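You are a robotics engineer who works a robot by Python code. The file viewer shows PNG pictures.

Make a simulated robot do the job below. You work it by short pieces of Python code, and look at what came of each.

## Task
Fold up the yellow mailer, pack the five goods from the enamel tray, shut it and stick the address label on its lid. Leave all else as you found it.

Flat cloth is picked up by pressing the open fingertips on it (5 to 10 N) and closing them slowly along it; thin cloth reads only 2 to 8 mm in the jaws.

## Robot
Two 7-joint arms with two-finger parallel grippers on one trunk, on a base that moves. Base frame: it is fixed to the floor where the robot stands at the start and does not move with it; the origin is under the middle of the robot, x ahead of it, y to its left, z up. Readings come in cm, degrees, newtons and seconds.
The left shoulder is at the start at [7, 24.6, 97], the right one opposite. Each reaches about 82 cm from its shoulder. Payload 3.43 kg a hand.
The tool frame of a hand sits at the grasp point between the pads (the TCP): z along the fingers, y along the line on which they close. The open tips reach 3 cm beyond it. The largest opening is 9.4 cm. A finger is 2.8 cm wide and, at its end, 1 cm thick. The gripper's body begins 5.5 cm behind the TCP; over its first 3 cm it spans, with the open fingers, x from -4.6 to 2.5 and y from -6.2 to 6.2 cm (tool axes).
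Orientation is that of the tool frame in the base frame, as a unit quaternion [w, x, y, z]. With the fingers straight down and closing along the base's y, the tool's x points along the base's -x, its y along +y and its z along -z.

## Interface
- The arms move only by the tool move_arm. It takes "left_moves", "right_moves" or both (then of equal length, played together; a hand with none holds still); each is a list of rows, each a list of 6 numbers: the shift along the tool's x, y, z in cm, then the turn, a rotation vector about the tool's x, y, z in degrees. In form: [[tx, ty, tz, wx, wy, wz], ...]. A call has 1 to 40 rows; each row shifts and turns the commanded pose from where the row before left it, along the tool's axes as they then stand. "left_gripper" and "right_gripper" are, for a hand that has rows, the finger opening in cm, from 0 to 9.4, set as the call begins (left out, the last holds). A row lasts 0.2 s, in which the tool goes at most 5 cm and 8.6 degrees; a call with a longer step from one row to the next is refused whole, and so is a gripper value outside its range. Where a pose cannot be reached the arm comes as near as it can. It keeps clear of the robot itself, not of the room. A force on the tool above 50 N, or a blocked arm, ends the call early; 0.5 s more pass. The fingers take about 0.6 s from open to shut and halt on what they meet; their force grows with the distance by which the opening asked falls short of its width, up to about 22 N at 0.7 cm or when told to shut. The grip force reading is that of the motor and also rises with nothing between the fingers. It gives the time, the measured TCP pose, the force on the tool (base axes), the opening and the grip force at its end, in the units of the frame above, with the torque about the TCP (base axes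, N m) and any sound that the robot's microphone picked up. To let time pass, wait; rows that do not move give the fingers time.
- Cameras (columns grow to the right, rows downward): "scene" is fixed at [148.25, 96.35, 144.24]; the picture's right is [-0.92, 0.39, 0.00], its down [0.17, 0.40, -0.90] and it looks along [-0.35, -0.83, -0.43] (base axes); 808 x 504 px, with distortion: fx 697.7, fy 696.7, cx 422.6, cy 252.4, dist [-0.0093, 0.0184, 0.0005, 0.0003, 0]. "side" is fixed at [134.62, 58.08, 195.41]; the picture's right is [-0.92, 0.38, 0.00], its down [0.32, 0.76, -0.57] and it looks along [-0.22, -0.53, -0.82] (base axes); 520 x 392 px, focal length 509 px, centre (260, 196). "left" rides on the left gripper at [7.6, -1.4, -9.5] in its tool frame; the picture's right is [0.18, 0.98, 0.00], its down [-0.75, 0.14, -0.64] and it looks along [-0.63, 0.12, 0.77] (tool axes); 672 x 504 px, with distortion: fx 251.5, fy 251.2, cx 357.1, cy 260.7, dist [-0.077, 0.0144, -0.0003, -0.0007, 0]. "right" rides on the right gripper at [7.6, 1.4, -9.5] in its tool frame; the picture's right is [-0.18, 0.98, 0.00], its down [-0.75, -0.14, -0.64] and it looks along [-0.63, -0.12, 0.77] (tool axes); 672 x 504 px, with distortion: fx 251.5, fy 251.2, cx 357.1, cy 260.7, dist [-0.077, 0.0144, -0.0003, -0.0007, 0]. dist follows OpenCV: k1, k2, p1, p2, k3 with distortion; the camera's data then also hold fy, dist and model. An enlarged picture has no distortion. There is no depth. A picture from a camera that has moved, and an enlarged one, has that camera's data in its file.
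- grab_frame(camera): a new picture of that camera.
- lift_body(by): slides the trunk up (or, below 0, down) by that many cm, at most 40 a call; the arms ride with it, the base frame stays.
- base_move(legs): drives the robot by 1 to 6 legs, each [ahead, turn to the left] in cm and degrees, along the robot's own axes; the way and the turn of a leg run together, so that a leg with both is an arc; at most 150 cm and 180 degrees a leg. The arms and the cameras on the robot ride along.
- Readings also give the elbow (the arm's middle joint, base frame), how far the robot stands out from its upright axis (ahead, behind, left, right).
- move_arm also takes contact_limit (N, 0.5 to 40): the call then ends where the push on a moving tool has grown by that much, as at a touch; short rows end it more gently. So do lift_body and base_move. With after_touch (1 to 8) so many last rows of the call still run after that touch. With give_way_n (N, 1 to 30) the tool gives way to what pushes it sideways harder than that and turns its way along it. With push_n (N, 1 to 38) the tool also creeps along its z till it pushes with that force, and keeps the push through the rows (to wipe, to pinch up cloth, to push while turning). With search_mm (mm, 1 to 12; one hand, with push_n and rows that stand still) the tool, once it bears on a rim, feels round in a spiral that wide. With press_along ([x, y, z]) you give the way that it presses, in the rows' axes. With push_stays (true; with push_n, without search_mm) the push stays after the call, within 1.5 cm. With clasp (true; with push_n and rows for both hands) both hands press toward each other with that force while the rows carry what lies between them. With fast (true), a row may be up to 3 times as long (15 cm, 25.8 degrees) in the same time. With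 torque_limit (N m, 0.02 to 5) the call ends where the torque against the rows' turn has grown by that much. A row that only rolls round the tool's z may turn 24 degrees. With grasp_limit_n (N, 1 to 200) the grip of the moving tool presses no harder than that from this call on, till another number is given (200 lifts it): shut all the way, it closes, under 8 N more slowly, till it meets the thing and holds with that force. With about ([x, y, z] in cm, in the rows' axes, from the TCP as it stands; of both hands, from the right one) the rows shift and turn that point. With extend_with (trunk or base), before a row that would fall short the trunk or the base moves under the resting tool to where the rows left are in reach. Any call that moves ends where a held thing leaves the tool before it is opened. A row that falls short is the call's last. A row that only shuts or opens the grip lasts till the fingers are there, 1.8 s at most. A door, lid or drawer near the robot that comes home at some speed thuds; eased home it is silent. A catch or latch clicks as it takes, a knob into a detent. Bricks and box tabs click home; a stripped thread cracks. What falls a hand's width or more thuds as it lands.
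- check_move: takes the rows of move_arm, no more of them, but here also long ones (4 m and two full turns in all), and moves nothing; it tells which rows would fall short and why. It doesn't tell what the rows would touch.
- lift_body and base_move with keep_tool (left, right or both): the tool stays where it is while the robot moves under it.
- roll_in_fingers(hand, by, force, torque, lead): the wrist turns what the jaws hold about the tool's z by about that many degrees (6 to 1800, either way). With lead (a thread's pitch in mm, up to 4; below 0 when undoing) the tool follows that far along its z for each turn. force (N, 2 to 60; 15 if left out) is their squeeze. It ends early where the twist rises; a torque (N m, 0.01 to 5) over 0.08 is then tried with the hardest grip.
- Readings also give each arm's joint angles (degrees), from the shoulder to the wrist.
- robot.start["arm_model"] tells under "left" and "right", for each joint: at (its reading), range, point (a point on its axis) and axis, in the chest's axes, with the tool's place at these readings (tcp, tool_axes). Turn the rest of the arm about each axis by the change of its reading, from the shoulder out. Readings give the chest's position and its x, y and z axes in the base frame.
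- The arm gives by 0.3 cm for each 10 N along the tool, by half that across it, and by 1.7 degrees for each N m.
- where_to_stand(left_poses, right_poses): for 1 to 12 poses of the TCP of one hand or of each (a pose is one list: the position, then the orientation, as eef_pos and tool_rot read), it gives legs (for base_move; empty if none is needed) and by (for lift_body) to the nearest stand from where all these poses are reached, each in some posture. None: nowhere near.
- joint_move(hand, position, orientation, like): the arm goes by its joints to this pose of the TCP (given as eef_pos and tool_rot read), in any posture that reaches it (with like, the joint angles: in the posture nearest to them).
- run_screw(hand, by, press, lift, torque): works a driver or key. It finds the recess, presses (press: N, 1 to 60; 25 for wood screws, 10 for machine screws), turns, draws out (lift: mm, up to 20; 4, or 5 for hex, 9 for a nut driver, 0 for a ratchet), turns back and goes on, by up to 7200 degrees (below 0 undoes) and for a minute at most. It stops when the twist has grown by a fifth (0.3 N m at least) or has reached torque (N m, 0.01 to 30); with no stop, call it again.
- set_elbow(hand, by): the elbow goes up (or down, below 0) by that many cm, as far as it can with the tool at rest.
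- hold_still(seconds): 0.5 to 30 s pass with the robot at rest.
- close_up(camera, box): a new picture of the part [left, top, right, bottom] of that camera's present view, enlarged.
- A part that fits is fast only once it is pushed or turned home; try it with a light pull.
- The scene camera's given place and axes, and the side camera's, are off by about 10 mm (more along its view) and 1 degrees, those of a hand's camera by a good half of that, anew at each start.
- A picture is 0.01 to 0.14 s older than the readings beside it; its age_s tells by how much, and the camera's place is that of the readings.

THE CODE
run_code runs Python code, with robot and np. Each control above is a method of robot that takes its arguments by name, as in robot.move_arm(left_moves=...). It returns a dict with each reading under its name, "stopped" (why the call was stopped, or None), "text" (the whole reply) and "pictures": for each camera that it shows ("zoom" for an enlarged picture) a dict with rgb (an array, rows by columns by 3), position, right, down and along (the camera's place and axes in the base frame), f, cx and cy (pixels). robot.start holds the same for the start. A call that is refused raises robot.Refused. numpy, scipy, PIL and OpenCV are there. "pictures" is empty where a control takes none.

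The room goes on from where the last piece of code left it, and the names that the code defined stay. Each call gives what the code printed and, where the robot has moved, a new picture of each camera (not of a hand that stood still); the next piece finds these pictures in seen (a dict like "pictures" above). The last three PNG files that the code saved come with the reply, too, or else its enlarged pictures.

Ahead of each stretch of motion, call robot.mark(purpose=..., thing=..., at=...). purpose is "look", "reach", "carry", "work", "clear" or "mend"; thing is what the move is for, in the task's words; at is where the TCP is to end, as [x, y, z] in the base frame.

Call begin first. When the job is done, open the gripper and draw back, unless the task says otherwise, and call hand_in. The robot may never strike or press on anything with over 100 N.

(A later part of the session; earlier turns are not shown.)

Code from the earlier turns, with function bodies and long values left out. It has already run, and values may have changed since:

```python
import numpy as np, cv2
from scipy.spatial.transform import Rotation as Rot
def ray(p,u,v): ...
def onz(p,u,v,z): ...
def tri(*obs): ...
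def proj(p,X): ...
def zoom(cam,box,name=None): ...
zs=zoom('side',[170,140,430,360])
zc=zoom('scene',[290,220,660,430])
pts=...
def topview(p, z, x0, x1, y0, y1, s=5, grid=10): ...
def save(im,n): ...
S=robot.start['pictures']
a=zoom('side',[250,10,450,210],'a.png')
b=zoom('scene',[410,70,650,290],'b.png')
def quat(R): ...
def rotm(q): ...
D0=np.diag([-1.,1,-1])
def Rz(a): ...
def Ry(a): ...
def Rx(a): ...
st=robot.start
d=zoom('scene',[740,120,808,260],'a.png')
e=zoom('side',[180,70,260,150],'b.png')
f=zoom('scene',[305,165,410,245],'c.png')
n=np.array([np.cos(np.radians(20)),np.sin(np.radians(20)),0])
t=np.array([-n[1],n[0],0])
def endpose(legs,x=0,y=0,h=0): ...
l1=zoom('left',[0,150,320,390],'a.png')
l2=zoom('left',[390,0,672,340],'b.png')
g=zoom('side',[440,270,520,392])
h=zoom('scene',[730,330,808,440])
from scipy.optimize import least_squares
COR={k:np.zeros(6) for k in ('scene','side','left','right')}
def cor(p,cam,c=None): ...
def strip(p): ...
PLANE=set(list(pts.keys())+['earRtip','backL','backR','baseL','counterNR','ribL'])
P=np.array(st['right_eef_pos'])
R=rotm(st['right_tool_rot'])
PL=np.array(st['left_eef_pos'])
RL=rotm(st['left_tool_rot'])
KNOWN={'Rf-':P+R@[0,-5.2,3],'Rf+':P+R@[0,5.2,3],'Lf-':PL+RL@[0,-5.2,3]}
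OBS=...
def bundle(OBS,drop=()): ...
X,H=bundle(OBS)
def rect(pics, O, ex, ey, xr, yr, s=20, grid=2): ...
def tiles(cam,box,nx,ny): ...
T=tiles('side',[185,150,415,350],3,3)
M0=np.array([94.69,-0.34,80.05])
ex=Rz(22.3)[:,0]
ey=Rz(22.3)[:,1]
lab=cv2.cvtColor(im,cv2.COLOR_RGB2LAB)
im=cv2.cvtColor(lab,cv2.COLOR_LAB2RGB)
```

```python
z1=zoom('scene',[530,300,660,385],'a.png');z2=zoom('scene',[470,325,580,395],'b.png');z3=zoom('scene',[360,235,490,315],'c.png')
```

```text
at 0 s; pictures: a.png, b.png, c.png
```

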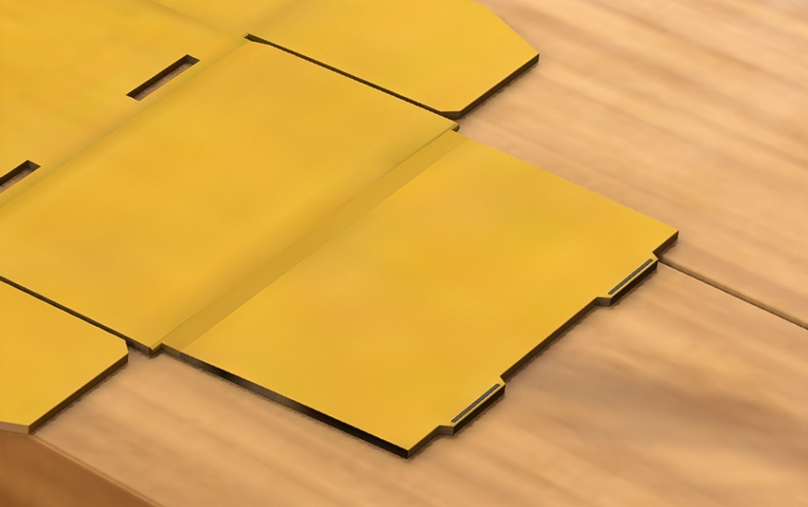

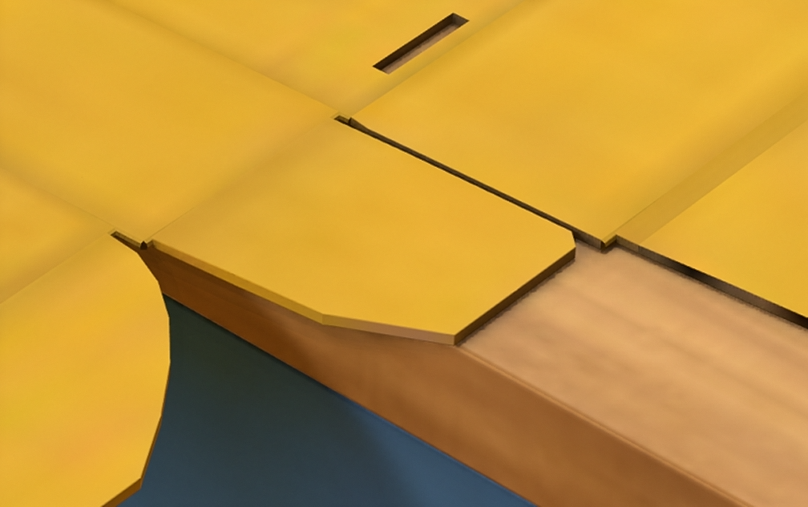

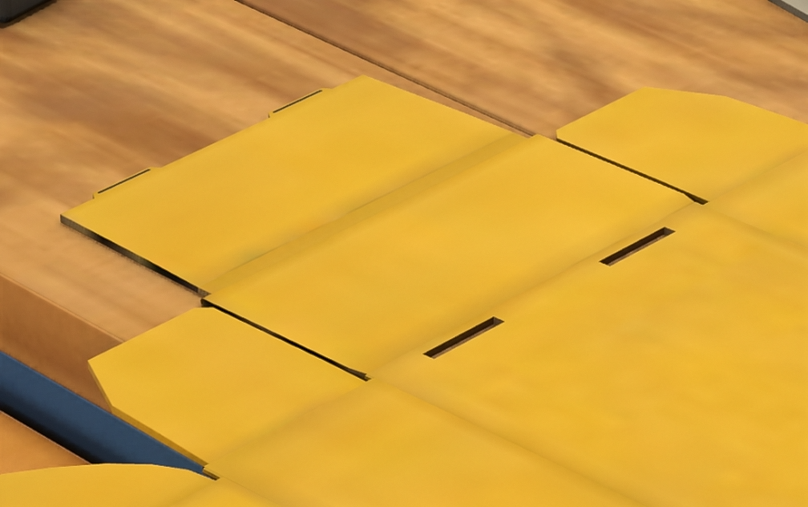

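```python
z1=zoom('right',[205,205,315,290]);z2=zoom('right',[425,175,535,260]);save(np.hstack([z1['rgb'],z2['rgb']]),'a.png')
z3=zoom('scene',[520,0,680,130],'b.png');z4=zoom('scene',[640,0,808,250],'c.png')
AM=st['arm_model']
def fk(side,q,full=False):
    m=AM[side];Tm=np.eye(4);pts_=[];axs=[]
    for i in range(7):
        p=np.array(m['point'][i]);w=np.array(m['axis'][i]);w=w/np.linalg.norm(w)
        pts_.append(Tm[:3,:3]@p+Tm[:3,3]);axs.append(Tm[:3,:3]@w)
        Ri=Rot.from_rotvec(w*np.radians(q[i]-m['at'][i])).as_matrix();Ti=np.eye(4);Ti[:3,:3]=Ri;Ti[:3,3]=p-Ri@p;Tm=Tm@Ti
    P=Tm[:3,:3]@np.array(m['tcp'])+Tm[:3,3];R=Tm[:3,:3]@np.array(m['tool_axes']).T
    return (P,R,np.array(pts_),np.array(axs)) if full else (P,R)
def ik(side,P,R,q0=None,it=60,qn=None):
    m=AM[side];q=np.array(m['at'] if q0 is None else q0,float);lo,hi=np.array(m['range']).T
    for k in range(it):
        p,r,ps,ax=fk(side,q,True)
        e=np.concatenate([P-p,20*Rot.from_matrix(R@r.T).as_rotvec()])
        if np.linalg.norm(e)<0.02:break
        J=np.vstack([np.cross(ax,p-ps).T,20*ax.T])
        dq=J.T@np.linalg.solve(J@J.T+4*np.eye(6),e)
        dq=np.degrees(dq);dq*=min(1,15/np.abs(dq).max());q=np.clip(q+dq,lo+2,hi-2)
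    return q,np.linalg.norm(e[:3]),np.degrees(np.linalg.norm(e[3:])/20)
for tilt in (0,15,30,45,60):
  row=[]
  for dz in(-14,-19,-25):
    best=0
    for x in np.arange(55,92,1.):
        q,ep,er=ik('left',np.array([x,12,dz]),Ry(-tilt)@D0)
        if ep<0.1 and er<.5:best=x
    row.append(best)
  print(tilt,row)
```

```text
0 [np.float64(68.0), np.float64(68.0), np.float64(68.0)]
15 [np.float64(73.0), np.float64(73.0), np.float64(73.0)]
30 [np.float64(78.0), np.float64(77.0), np.float64(77.0)]
45 [np.float64(81.0), np.float64(81.0), np.float64(80.0)]
60 [np.float64(84.0), np.float64(84.0), np.float64(74.0)]
at 0 s; pictures: a.png, b.png, c.png
```

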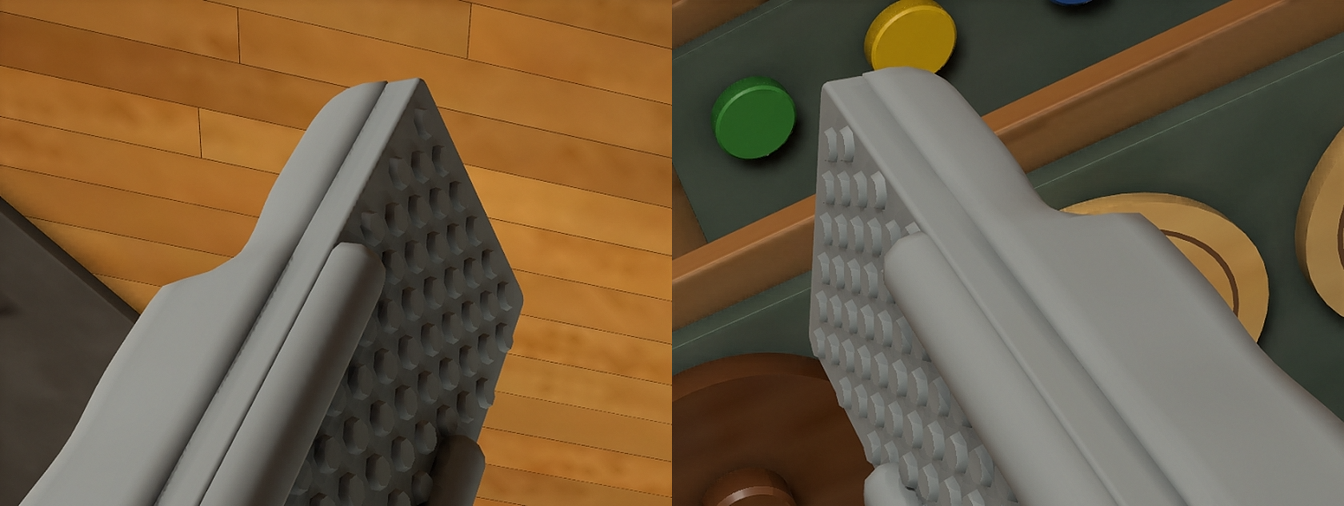

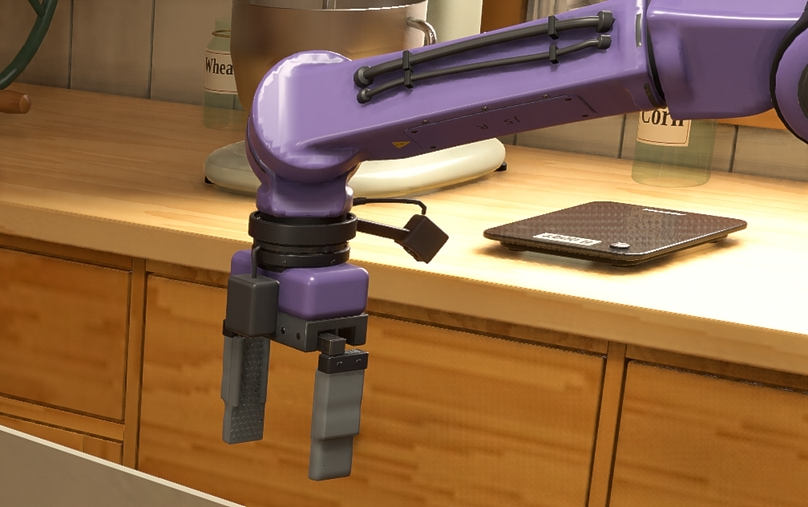

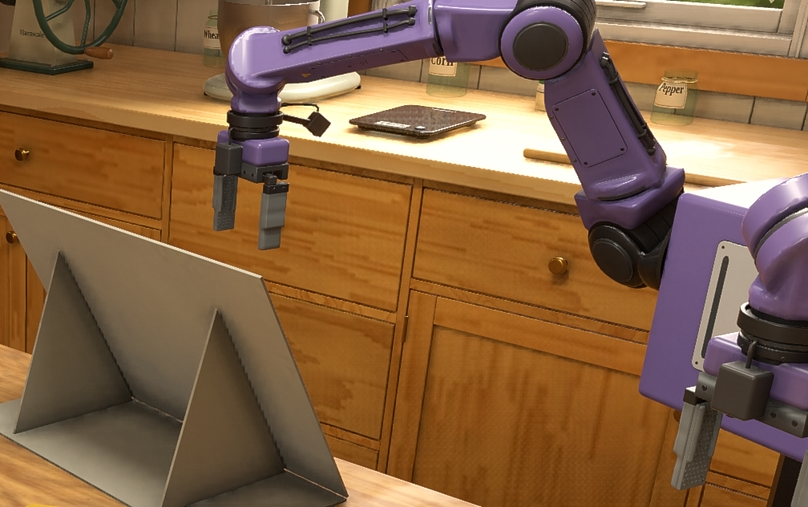

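```python
from scipy.spatial.transform import Slerp
LAST=dict(st)
def pose(side,r=None):
    r=LAST if r is None else r
    return np.array(r[side+'_eef_pos'],float),rotm(r[side+'_tool_rot'])
def upd(r,show=True):
    for k,v in r.items():
        if k not in('pictures',): LAST[k]=v
    if show: rep(r)
    return r
def NT(v): v=np.asarray(v,float);return np.array([v@n,v@t,v[2]])
def W(a,b,z): return a*n+b*t+np.array([0,0,z])
def rep(r=None):
    r=LAST if r is None else r
    print('t',r.get('time'),'stopped:',r.get('stopped'))
    for s in('left','right'):
        if s+'_eef_pos' in r: print(' ',s[0].upper(),'NT',NT(r[s+'_eef_pos']),'F',NT(r[s+'_ft_force']),'w',r[s+'_gripper_width'],'g',r[s+'_grasp_force'],'q',np.round(r[s+'_joint angles']).astype(int).tolist())
    for l in r.get('text','').split('\n'):
        if any(w in l.lower() for w in('sound','click','thud','short','crack','heard','mean')):print('  !',l)
def rows_from(P,R,poses):
    out=[]
    for P2,R2 in poses:
        out.append([float(v) for v in np.concatenate([R.T@(P2-P),np.degrees(Rot.from_matrix(R.T@R2).as_rotvec())])]);P,R=P2,R2
    return out
def dense(wps,blend=0):
    # fine polyline through (P,R) waypoints, corners rounded by smoothing
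    Ps=[];Qs=[]
    for (P1,R1),(P2,R2) in zip(wps[:-1],wps[1:]):
        w=Rot.from_matrix(R1.T@R2).as_rotvec();m=max(2,int(max(np.linalg.norm(P2-P1),np.degrees(np.linalg.norm(w))*.55)/0.1))
        s=np.arange(m)/m;Ps+=list(P1+s[:,None]*(P2-P1));Qs+=list((Rot.from_matrix(R1)*Rot.from_rotvec(s[:,None]*w)).as_quat())
    Ps.append(wps[-1][0]);Qs.append(Rot.from_matrix(wps[-1][1]).as_quat());Ps=np.array(Ps);Qs=np.array(Qs)
    for i in range(1,len(Qs)):
        if Qs[i]@Qs[i-1]<0:Qs[i]*=-1
    if blend and len(wps)>2:
        A=np.hstack([Ps,Qs]);B=A.copy();k=int(blend/0.1);N=len(A);cs=np.vstack([np.zeros(7),np.cumsum(A,0)])
        for i in range(N):
            h=min(k,i,N-1-i);B[i]=(cs[i+h+1]-cs[i-h])/(2*h+1)
        Ps,Qs=B[:,:3],B[:,3:]
    return Ps,Rot.from_quat(Qs)
def plen(D,v,w):
    Ps,Rs=D;return np.concatenate([[0],np.cumsum(np.maximum(np.linalg.norm(np.diff(Ps,axis=0),axis=1)/v,np.degrees((Rs[:-1].inv()*Rs[1:]).magnitude())/w)+1e-9)])
def sample(D,L,N,ease=True):
    u=np.ones(N)
    if ease and N>=4: u[0]=u[-1]=.5
    s=np.cumsum(u)/u.sum()*L[-1];s[-1]=L[-1];sl=Slerp(L,D[1])
    return [(np.array([np.interp(x,L,D[0][:,j]) for j in range(3)]),sl(min(x,L[-1])).as_matrix()) for x in s]
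def plan(left=None,right=None,v=4.,w=7.5,blend=3,ease=True,start=None,N=None):
    D={};Ls={}
    for s,wp in(('left',left),('right',right)):
        if wp is None:continue
        p0=pose(s) if not(start and s in start) else start[s]
        D[s]=(p0,dense([p0]+[(np.array(p,float),r) for p,r in wp],blend));Ls[s]=plen(D[s][1],v,w)
    if N is None:
        N=max(1,int(np.ceil(max(l[-1] for l in Ls.values()))));N+=1 if(ease and N>=3) else 0
    return {s+'_moves':rows_from(*D[s][0],sample(D[s][1],Ls[s],N,ease)) for s in D}
def go(left=None,right=None,v=4.,w=7.5,blend=3,lg=None,rg=None,ease=True,start=None,N=None,show=True,**kw):
    a=plan(left,right,v,w,blend,ease,start,N)
    if lg is not None:a['left_gripper']=lg
    if rg is not None:a['right_gripper']=rg
    return upd(robot.move_arm(**a,**kw),show)
def chk(left=None,right=None,**k):
    r=robot.check_move(**plan(left,right,**k));print(r['text']);return r
def mark(purpose,thing,at): robot.mark(purpose=purpose,thing=thing,at=[round(float(x),1) for x in at])
Pl=np.array([46,-23,114.]);Rl=Rz(-5)@Ry(-48)@D0
chk(right=[(Pl,Rl)])
```

```text
right hand would fall short: row 5, 6, 7, 8, 9, 10, 11 (row 5: the arm would meet the robot's body; short by 0.5 cm and 1.0 degrees; another posture of the arm reaches the last pose; with extend_with the robot looks for a place from which the rows are in reach)
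at 0 s; pictures: scene, side
```

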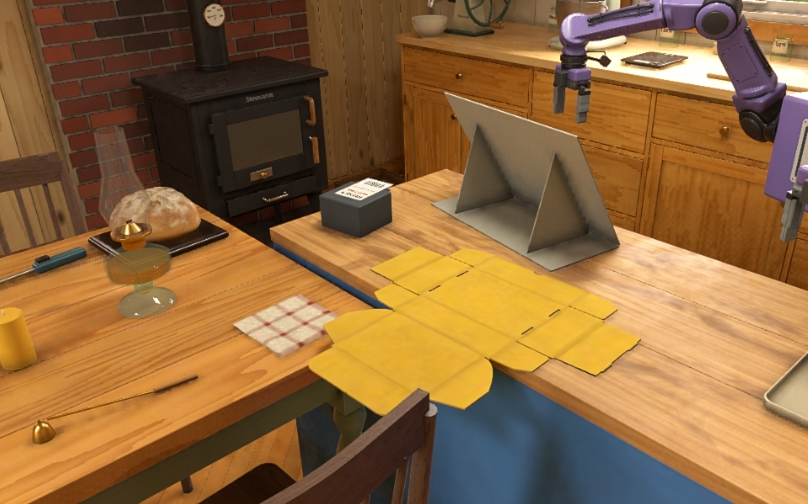

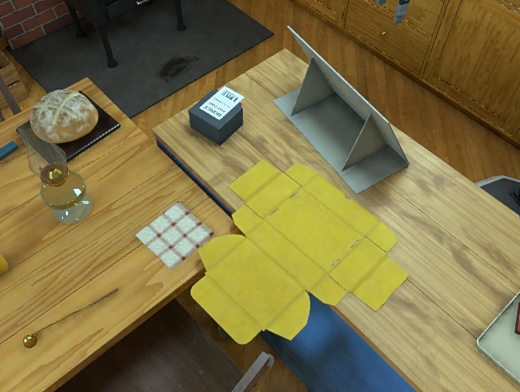

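```python
for P_,tl,yw in (([50,-23,101],45,-5),([52,-23,104],45,-5),([50,-23,98],45,0),([54,-20,101],40,0),([50,-23,101],30,0)):
    print(P_,tl,end=' ');chk(right=[(P_,Rz(yw)@Ry(-tl)@D0)])
    q,ep,er=ik('right',np.array(P_)-[0,0,97],Rz(yw)@Ry(-tl)@D0);print('   ',q,ep,fk('right',q,True)[2][3])
```

```text
[50, -23, 101] 45 right hand would fall short: row 6, 7, 8, 9, 10 (row 6: the arm would meet the robot's body; short by 3.2 cm and 4.0 degrees; another posture of the arm reaches the last pose; with extend_with the robot looks for a place from which the rows are in reach)
    [168.   -20.01   1.39 137.9   38.42 -44.67  -2.76] 28.646561039786583 [ 15.53 -14.64  25.98]
[52, -23, 104] 45 right hand would fall short: row 6, 7, 8, 9, 10, 11 (row 6: the arm would meet the robot's body; short by 0.5 cm and 1.0 degrees; another posture of the arm reaches the last pose; with extend_with the robot looks for a place from which the rows are in reach)
    [168.   -21.    -2.98 127.07  44.56 -39.69  -8.68] 22.907178927317712 [ 15.51 -14.39  25.89]
[50, -23, 98] 45 right hand would fall short: row 6, 7, 8, 9, 10 (row 6: the arm would meet the robot's body; short by 2.1 cm and 3.0 degrees; another posture of the arm reaches the last pose; with extend_with the robot looks for a place from which the rows are in reach)
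    [168.   -21.    -1.95 136.73  58.27 -32.43 -30.46] 21.72475153172514 [ 15.51 -14.34  25.87]
[54, -20, 101] 40 right hand would fall short: row 7, 8, 9, 10, 11 (row 7: the arm would meet the robot's body; short by 2.7 cm and 3.0 degrees; another posture of the arm reaches the last pose; with extend_with the robot looks for a place from which the rows are in reach)
    [168.   -21.    -3.12 115.85  47.79 -37.77 -12.85] 12.418804616241953 [ 15.51 -14.39  25.89]
[50, -23, 101] 30 right hand would fall short: row 6, 7, 8, 9, 10 (row 6: the arm would meet the robot's body; short by 0.5 cm and 0.0 degrees; another posture of the arm reaches the last pose; with extend_with the robot looks for a place from which the rows are in reach)
    [168.   -21.    -9.25 117.31  50.73 -54.84 -10.58] 13.099240139515544 [ 15.5  -14.69  26.01]
at 0 s; pictures: scene, side
```

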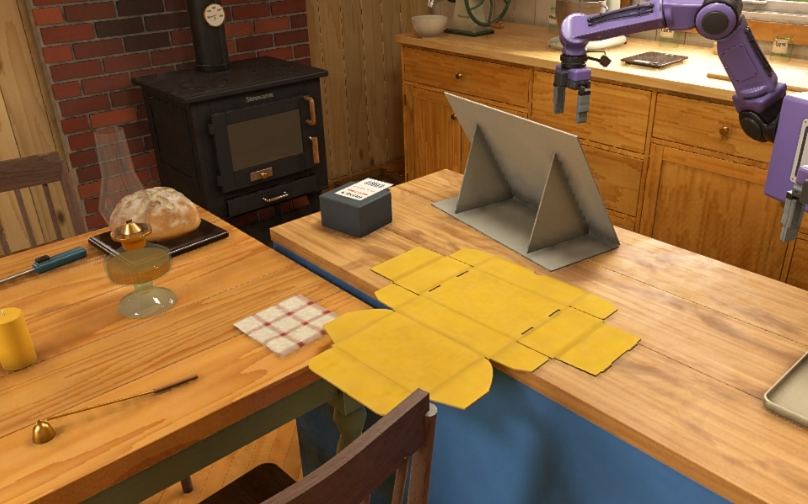

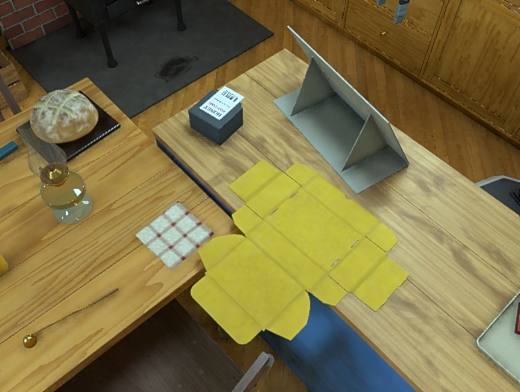

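```python
r=chk(right=[([58,-26,94],Ry(-33)@D0)])
if 'short' not in r['text']:
    mark('reach','yellow mailer',[58,-26,114])
    upd(robot.lift_body(by=20),False)
    go(right=[([58,-26,114],Ry(-33)@D0)])
    print(LAST['chest position'],LAST['right_elbow'],LAST['stands out'])
```

```text
every row is in reach
t 5.4 stopped: None
  L NT [ 58.99   8.45 116.52] F [-0.62 -0.52 -0.1 ] w 9.36 g 0.1 q [160, 5, -1, 88, 21, -85, 23]
  R NT [ 45.78 -44.22 113.97] F [0.  0.  0.2] w 9.37 g 0.0 q [163, -15, -12, 105, 47, -37, -20]
[0.15, 0.01, 117.03] [17.99, -17.81, 143.23] [60.9, 27.2, 34.3, 32.1]
at 5 s; pictures: scene, right, left, side
```

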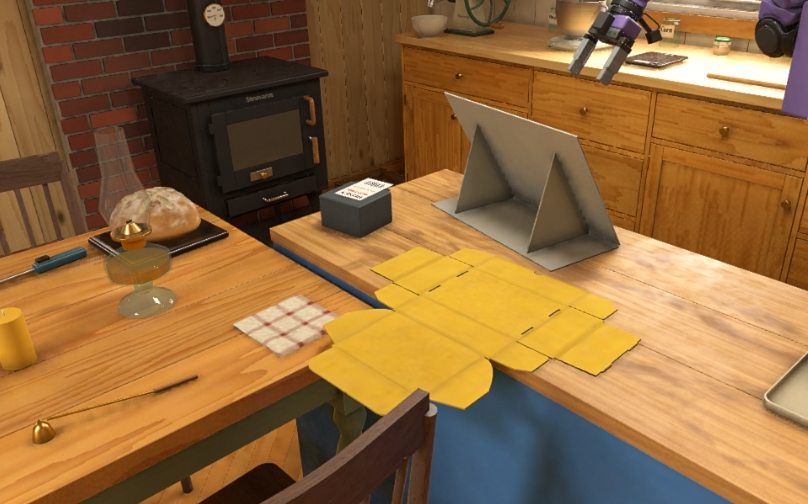

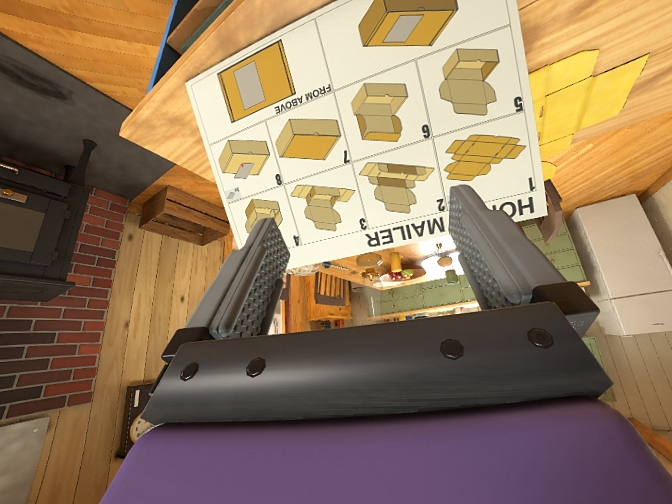

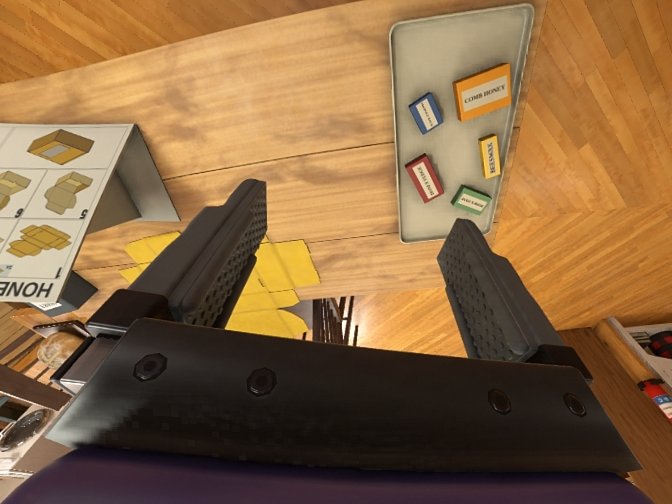

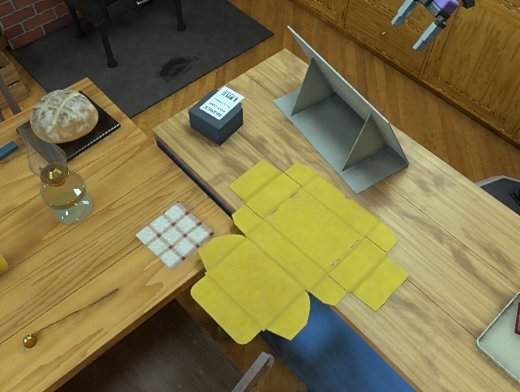

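```python
T=tiles('right',[175,0,560,280],4,3)
O=X['baseL'].copy();eu=X['topL']-X['baseL'];Hs=np.linalg.norm(eu);eu/=Hs;el=X['topL']-X['topR'];el/=np.linalg.norm(el)
im=rect(T,O,eu,el,(0,31),(-43,1),30,grid=0);save(im,'a.png')
```

```text
at 5 s; pictures: a.png
```

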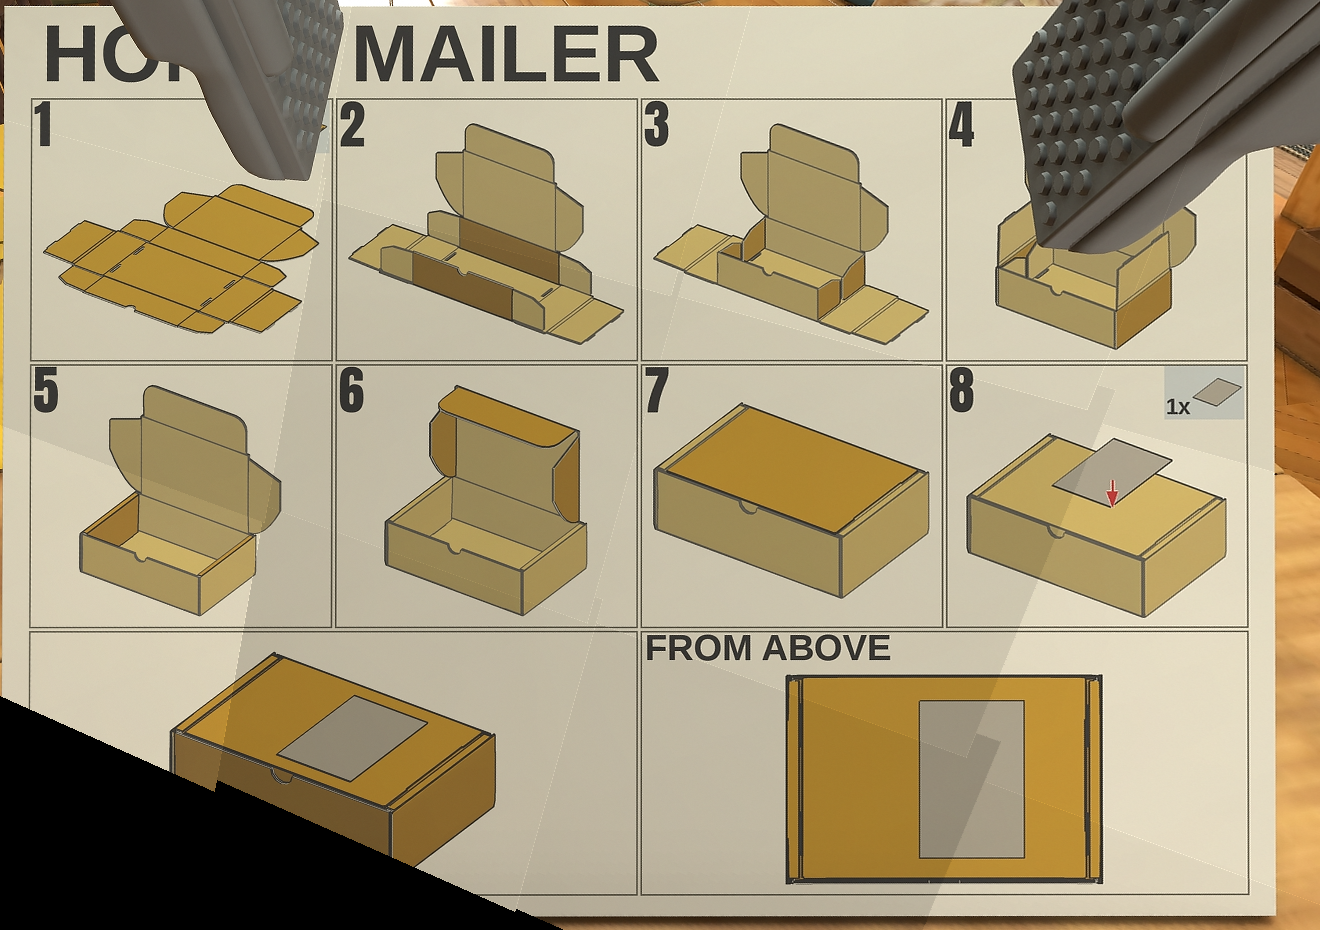

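```python
s1=zoom('scene',[550,20,660,95]);s2=zoom('side',[380,0,470,65]);save(np.hstack([s1['rgb'][:392],s2['rgb']]),'a.png')
l3=zoom('left',[110,190,340,350]);l4=zoom('left',[380,50,540,250]);save(np.hstack([l3['rgb'],l4['rgb']]),'b.png')
r1=zoom('right',[510,30,660,180]);r2=zoom('right',[100,60,320,290]);save(np.hstack([r1['rgb'],r2['rgb']]),'c.png')
P,R=pose('right')
for s in(-1,1):
  for xx in(-1.4,1.4): print(s,xx,proj(cor(s1,'scene'),P+R@[xx,s*4.685,3]),proj(cor(s2,'side'),P+R@[xx,s*4.685,3])+[808,0])
for k in('Ltip1','Ltip2','backL','earRtip','Rtip1'):print(k,proj(cor(l3,'left'),X[k]),proj(cor(r1,'right'),X[k]))
for k in('counterNR','topR'):print(k,proj(cor(r2,'right'),X[k])+[672,0])
for k in('tray','fudge'):print(k,proj(cor(l4,'left'),X[k])+[672,0])
```

```text
-1 -1.4 [[161.85 343.34]] [[879.32 147.62]]
-1 1.4 [[220.75 384.21]] [[917.51 163.59]]
1 -1.4 [[337.62 401.95]] [[992.11 277.87]]
1 1.4 [[397.9  444.45]] [[1030.21  292.64]]
Ltip1 [[573.   168.52]] [[538.2   77.48]]
Ltip2 [[618.97 282.01]] [[427.28 274.78]]
backL [[222.28 115.34]] [[-22.65 205.58]]
earRtip [[ 49.93 193.84]] [[-309.27  408.81]]
Rtip1 [[ 28.03 255.62]] [[-364.94  491.7 ]]
counterNR [[811.43 169.36]]
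topR [[1101.57  471.26]]
tray [[852.82 486.72]]
fudge [[859.71 305.32]]
at 5 s; pictures: a.png, b.png, c.png
```

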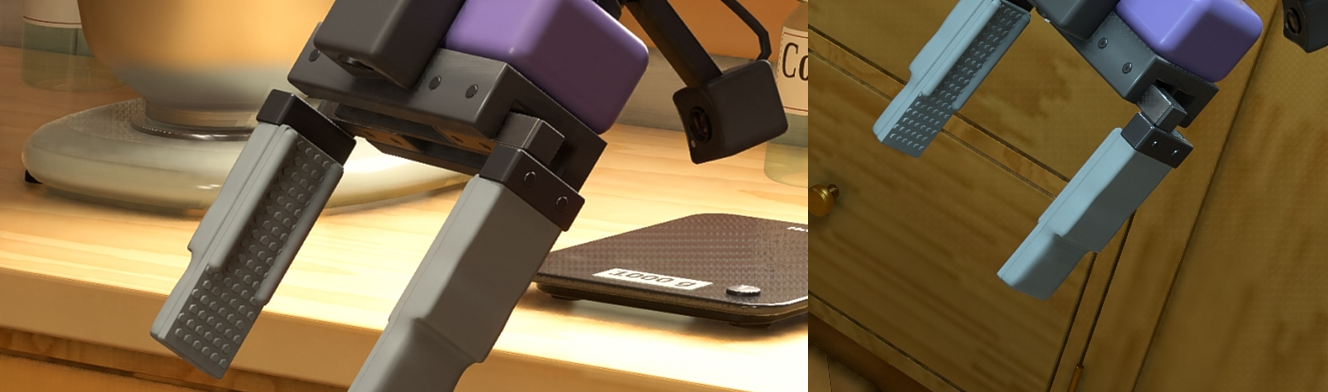

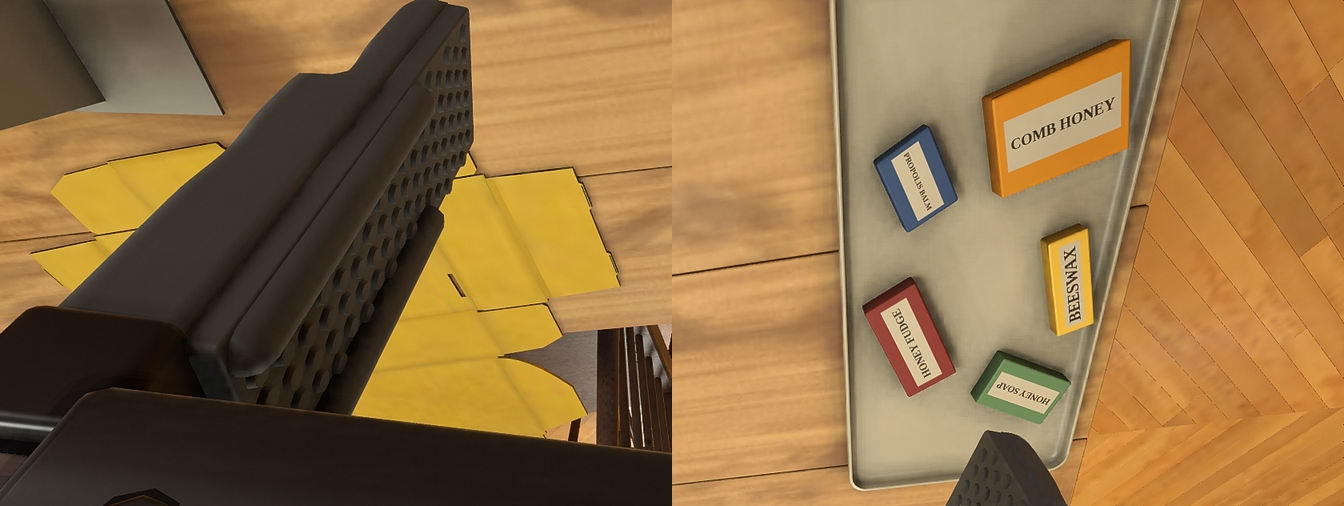

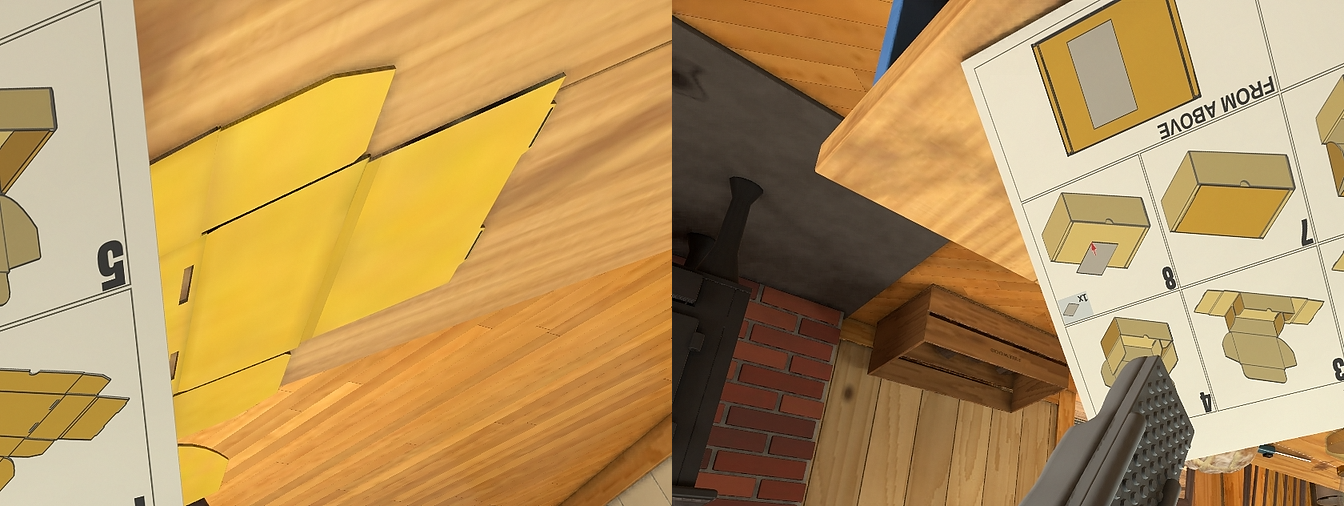

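```python
P,R=pose('right');P0,R0=pose('right',st);PL,RL=pose('left',st)
KNOWN.update({'a1':P+R@[-1.4,-4.685,3],'a2':P+R@[1.4,-4.685,3],
 'b1':P0+R0@[1.4,-4.685,3],'b2':P0+R0@[-1.4,-4.685,3],'b3':P0+R0@[1.4,4.685,3],'b4':P0+R0@[-1.4,4.685,3],
 'c1':PL+RL@[1.4,-4.68,3],'c2':PL+RL@[-1.4,-4.68,3],'c3':PL+RL@[1.4,4.68,3],'c4':PL+RL@[-1.4,4.68,3]})
OBS+=[('a1','scene',strip(s1),164,339),('a2','scene',strip(s1),222,379),('a1','side',strip(s2),880-808,145),('a2','side',strip(s2),919-808,159),
 ('Ltip1','left',strip(l3),573,169),('Ltip2','left',strip(l3),619,287),('backL','left',strip(l3),223,114),('earRtip','left',strip(l3),51,192),('Rtip1','left',strip(l3),30,255),('ribL','left',strip(l3),106,101),('hingeL','left',strip(l3),498,355),('dustL','left',strip(l3),587,414),('slotD','left',strip(l3),457,286),
 ('tray','left',strip(l4),853-672,487),('fudge','left',strip(l4),863-672,305),
 ('Ltip1','right',strip(r1),566,76),('Ltip2','right',strip(r1),452,277),('slotC','right',strip(r1),186,286),('counterNR','right',strip(r2),816-672,171)]
for k,p,cam,uv in(('b1',z1,'right',(421,78)),('b2',z1,'right',(523,300)),('b3',z2,'right',(824-672,84)),('b4',z2,'right',(811-672,338)),('c1',l1,'left',(568,83)),('c2',l1,'left',(571,175)),('c3',l2,'left',(277,330)),('c4',l2,'left',(247,383))):
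    print(k,proj(cor(p,cam),KNOWN[k]),uv)
X,H=bundle(OBS,drop=('Rf-','Rf+','Lf-')[:0])
for k,v in X.items():print(k,v,NT(v))
for k,(u,v) in {'lab1':((283,79),(470,83)),'lab2':((379,133),(631,124)),'lab3':((160,187),(257,178)),'lab4':((258,245),(419,225)),'dispfoot':((261,369),(428,460))}.items():
    q=tri((cor(e,'side'),*u),(cor(f,'scene'),*v));print(k,NT(q[0]),q[1])
```

```text
b1 [[404.21  74.82]] (421, 78)
b2 [[505.57 292.57]] (523, 300)
b3 [[64.71 96.46]] (152, 84)
b4 [[ 60.16 344.68]] (139, 338)
c1 [[574.49  83.23]] (568, 83)
c2 [[577.61 174.75]] (571, 175)
c3 [[265.63 325.04]] (277, 330)
c4 [[238.49 380.33]] (247, 383)
Lf- scene [-0.11 -4.19]
scene [-0.1  -0.3   0.75 -0.74 -0.27  1.12]
side [ 0.27 -0.39  0.68 -0.69 -0.02 -0.22]
left [-0.09  0.06  1.26  0.14  0.3  -0.75]
right [-0.18 -0.35  0.51  0.08 -0.33 -0.16]
plane 80.05139295474189 sd 0.18739485313868995
Ltip1 [79.   21.2  80.07] [81.48 -7.1  80.07]
Ltip2 [91.29 26.27 80.08] [94.77 -6.54 80.08]
Rtip1 [ 98.41 -26.38  79.95] [ 83.45 -58.44  79.95]
Rtip2 [110.8  -21.3   79.99] [ 96.83 -57.92  79.99]
backL [79.22 -5.28 80.08] [ 72.63 -32.06  80.08]
backR [ 86.45 -46.71  79.97] [ 65.26 -73.46  79.97]
baseL [60.53 -8.55 80.08] [ 53.96 -28.74  80.08]
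counterNR [ 72.74 -67.96  79.91] [ 45.11 -88.74  79.91]
dustL [112.73  24.84  79.92] [114.42 -15.22  79.92]
dustR [125.09  -4.9   80.07] [115.87 -47.39  80.07]
earRtip [ 90.15 -21.41  80.03] [ 77.39 -50.95  80.03]
fudge [58.4  37.26 81.74] [67.62 15.04 81.74]
hingeL [103.94  15.25  80.03] [102.89 -21.22  80.03]
hingeR [112.23  -4.55  80.02] [103.91 -42.66  80.02]
ribL [ 79.6  -13.48  80.27] [ 70.19 -39.89  80.27]
slotA [ 95.27 -11.55  80.07] [ 85.57 -43.44  80.07]
slotB [102.49  -8.6   80.06] [ 93.37 -43.13  80.06]
slotC [87.26  8.44 80.22] [ 84.89 -21.91  80.22]
slotD [94.45 11.39 80.16] [ 92.65 -21.6   80.16]
topL [ 75.08  -5.94 106.36] [ 68.53 -31.26 106.36]
topR [ 82.41 -47.12 106.34] [ 61.33 -72.47 106.34]
tray [74.22 41.71 81.7 ] [84.01 13.81 81.7 ]
lab1 [ 77.1  -82.28  87.5 ] [0.0, 0.0]
lab2 [ 75.76 -74.85  87.49] [0.05, 0.05]
lab3 [ 88.34 -80.26  87.5 ] [0.01, 0.01]
lab4 [ 86.98 -72.86  87.43] [0.02, 0.02]
dispfoot [ 89.14 -70.54  80.06] [0.1, 0.1]
at 5 s; pictures: none, as the robot has not moved
```

```python
for k,p,cam,uv in(('b1',z1,'right',(421,78)),('b2',z1,'right',(523,300)),('b3',z2,'right',(824-672,84)),('b4',z2,'right',(811-672,338)),('c1',l1,'left',(568,83)),('c2',l1,'left',(571,175)),('c3',l2,'left',(277,330)),('c4',l2,'left',(247,383))):
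    OBS.append((k,cam,strip(p),*uv))
X,H=bundle(OBS)
for k in('Ltip1','Ltip2','slotA','slotB','slotC','slotD','backL','baseL','topL','tray','counterNR'):print(k,X[k],NT(X[k]))
res=set()
for nn in (82,84,86,88,90,92):
  for tt in (-10,0,10):
    R=Rz(20)@D0
    r=robot.where_to_stand(left_poses=[list(W(nn,tt+20,84))+quat(R)],right_poses=[list(W(nn,tt-20,84))+quat(R)])
    if r['legs'] is None: continue
    x,y,h=endpose(r['legs'],*LAST['robot x, y, heading']);print(nn,tt,'n,t,h',round(x*n[0]+y*n[1],1),round(x*t[0]+y*t[1],1),round(h,1),r['by'])
lp=cor(l4,'left')
save(rect([cor(seen['left'],'left'),lp],[0,0,80],n,t,(40,102),(-36,42),12,5),'a.png')
```

```text
Lf- scene [ 1.44 -7.45]
b1 right [-0.32 -5.97]
b2 right [2.78 4.53]
b4 right [-1.78 11.85]
c3 left [-6.51 -2.54]
c4 left [-5.45  0.99]
scene [-0.33 -0.25  0.61 -0.7  -0.24  1.27]
side [ 0.25 -0.51  0.52 -0.72 -0.08 -0.06]
left [-0.04 -0.03  1.5   0.01  0.15 -0.82]
right [-0.41 -0.02  0.94  0.52 -0.22 -0.13]
plane 80.00890720617966 sd 0.14292703338419635
Ltip1 [79.17 21.16 79.98] [81.63 -7.19 79.98]
Ltip2 [91.44 26.21 79.99] [94.89 -6.64 79.99]
slotA [ 95.39 -11.67  80.03] [ 85.64 -43.6   80.03]
slotB [102.62  -8.74  80.02] [ 93.44 -43.31  80.02]
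slotC [87.41  8.33 80.13] [ 84.99 -22.07  80.13]
slotD [94.61 11.32 80.11] [ 92.78 -21.72  80.11]
backL [79.35 -5.32 80.02] [ 72.75 -32.14  80.02]
baseL [60.64 -8.53 79.99] [ 54.07 -28.76  79.99]
topL [ 75.13  -5.98 106.32] [ 68.55 -31.32 106.32]
tray [74.36 41.68 81.53] [84.13 13.74 81.53]
counterNR [ 72.88 -67.89  79.99] [ 45.27 -88.72  79.99]
82 10 n,t,h 63.1 64.7 -15.0 -10.0
84 10 n,t,h 63.1 64.7 -15.0 -10.0
86 10 n,t,h 63.1 64.7 -15.0 -10.0
88 0 n,t,h 132.9 15.4 30.0 -10.0
88 10 n,t,h 86.8 64.0 -30.0 -10.0
90 0 n,t,h 132.9 15.4 30.0 -10.0
90 10 n,t,h 86.8 64.0 -30.0 -10.0
92 -10 n,t,h 132.9 15.4 30.0 0.0
92 0 n,t,h 132.9 15.4 30.0 -10.0
92 10 n,t,h 132.9 15.4 15.0 0.0
at 5 s; pictures: scene, side, a.png
```

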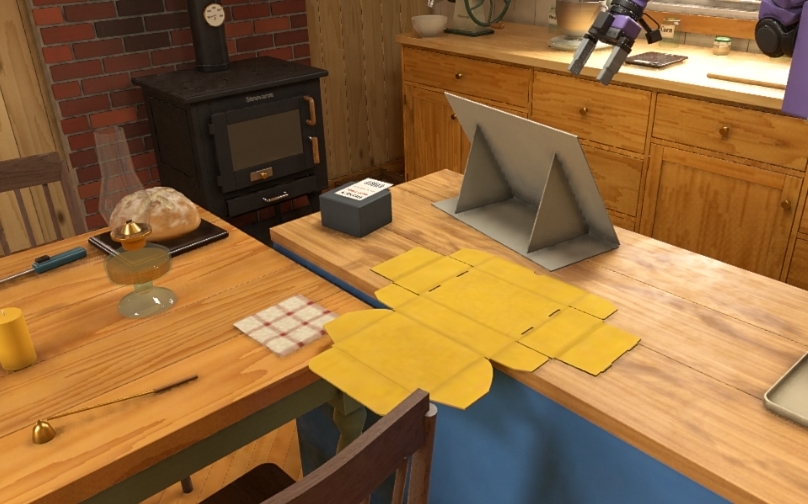

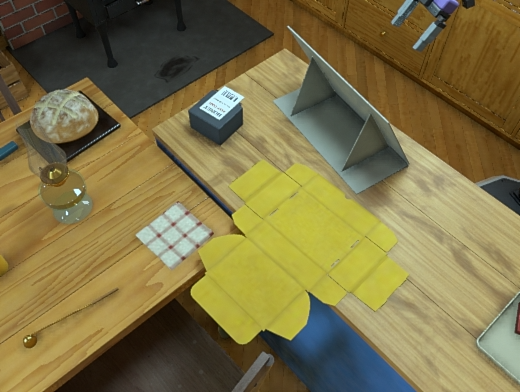

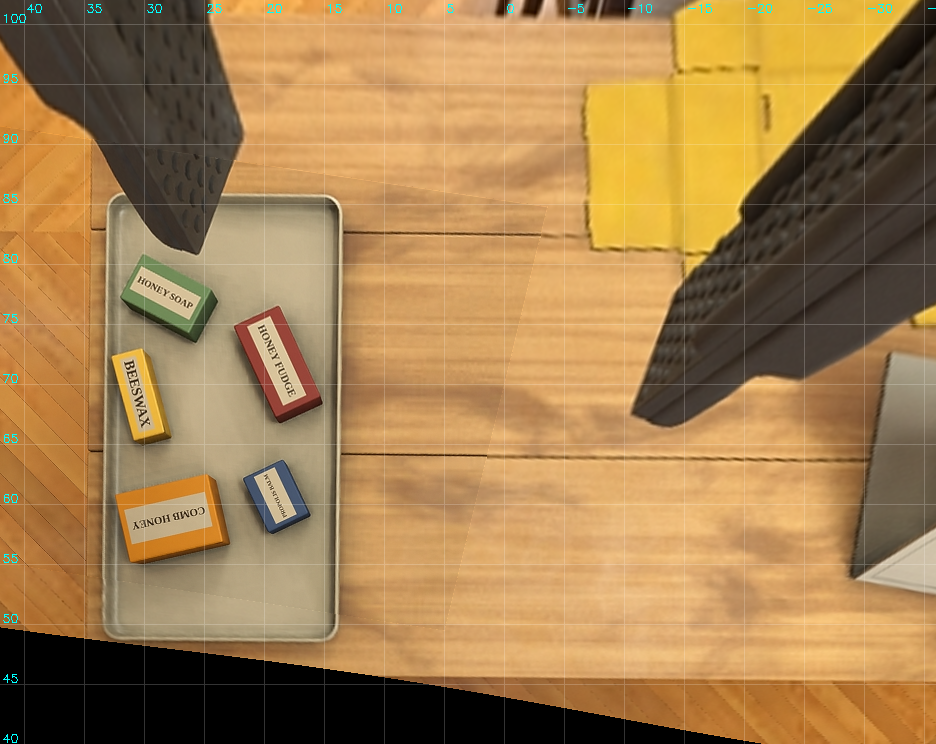

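```python
c1=zoom('side',[215,325,305,392]);c2=zoom('scene',[370,375,490,450]);save(np.hstack([c1['rgb'],c2['rgb'][:392]]),'a.png')
print(NT(tri((cor(S['side'],'side'),264,352),(cor(S['scene'],'scene'),418,389))[0]),NT(tri((cor(S['side'],'side'),273,361),(cor(S['scene'],'scene'),433,405))[0]))
half=[(-14.25,0),(-14.25,11),(-13.9,15.6),(-12.5,18.05),(-7.7,18.05),(-7.5,18.35),(-6.9,25.7),(-5.4,26),(5.4,26),(6.9,25.7),(7.5,18.35),(7.7,18.05),(12.5,18.05),(13.9,15.6),(14.4,11),(14.7,10.6),(16,13.2),(20.8,16.3),(26.2,16.3),(28.3,10.3),(29,10.3),(29,9.75),(34,9.75),(35.3,8),(35.3,0)]
OUT=np.array(half+[(x,-y) for x,y in half[::-1]],float)
def densify(p,s=.3): return np.vstack([a+(b-a)*np.linspace(0,1,max(2,int(np.linalg.norm(b-a)/s)))[:,None] for a,b in zip(p,np.roll(p,-1,0))])
OD=densify(OUT)
STAND=np.array([(54.07,-28.76),(72.75,-32.14),(65.3,-73.5),(46.6,-70.1)],np.float32)
TRAY=np.array([(49,13.7),(84.3,13.5),(85.5,14.7),(85.5,33.2),(49,33.2)],np.float32)
def place(c,th,p=OD): return p@Rz(th)[:2,:2].T+c
def clear(c,th,poly): return -max(cv2.pointPolygonTest(poly,(float(x),float(y)),True) for x,y in place(c,th))
c0=np.mean([NT(X[k])[:2] for k in('slotA','slotB','slotC','slotD')],0);print(c0)
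for c,th in ((c0,2.3),((88.5,-29),5),((86.5,-25),12),((84,-21),22),((81.5,-17.5),32),((79.5,-15),40),((78.5,-14.7),40),((78.5,-14),37)):
    p=place(np.array(c),th);k=p[:,0]>112
    print(c,th,'stand %.1f tray %.1f'%(clear(np.array(c),th,STAND),clear(np.array(c),th,TRAY)),'max n',p[:,0].max().round(1),'max t beyond n112',p[k,1].max().round(1) if k.any() else None)
```

```text
[122.7  -15.93  87.46] [122.27 -13.58  85.93]
[ 89.21 -32.67]
[ 89.21 -32.67] 2.3 stand 2.2 tray 20.3 max n 124.8 max t beyond n112 -15.3
(88.5, -29) 5 stand 1.7 tray 16.7 max n 124.4 max t beyond n112 -10.5
(86.5, -25) 12 stand 0.7 tray 12.1 max n 122.7 max t beyond n112 -8.4
(84, -21) 22 stand 0.4 tray 8.1 max n 119.7 max t beyond n112 0.6
(81.5, -17.5) 32 stand 0.9 tray 5.6 max n 115.7 max t beyond n112 0.1
(79.5, -15) 40 stand 1.9 tray 2.5 max n 111.8 max t beyond n112 None
(78.5, -14.7) 40 stand 1.4 tray 1.6 max n 110.8 max t beyond n112 None
(78.5, -14) 37 stand 1.3 tray 2.2 max n 111.5 max t beyond n112 None
at 5 s; pictures: a.png
```

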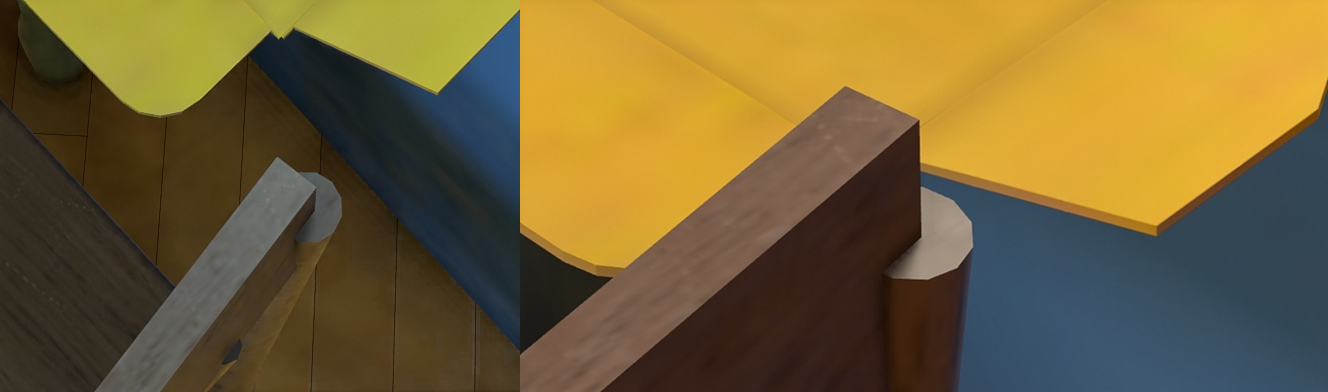

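```python
C1=cor(c1,'side');C2=cor(c2,'scene')
for u,v in (((277,157),(325,86)),((315,188),(399,120)),((317,208),(408,238))):
    q=tri((C1,*u),(C2,*v));print(NT(q[0]),q[1])
c3=zoom('scene',[330,370,490,504],'a.png');C3=cor(c3,'scene')
c4=zoom('side',[150,300,310,392],'b.png')
```

```text
[122.69 -16.08  87.58] [0.01, 0.01]
[122.43 -14.3   87.59] [0.02, 0.02]
[122.23 -14.33  84.6 ] [0.03, 0.03]
at 5 s; pictures: a.png, b.png
```

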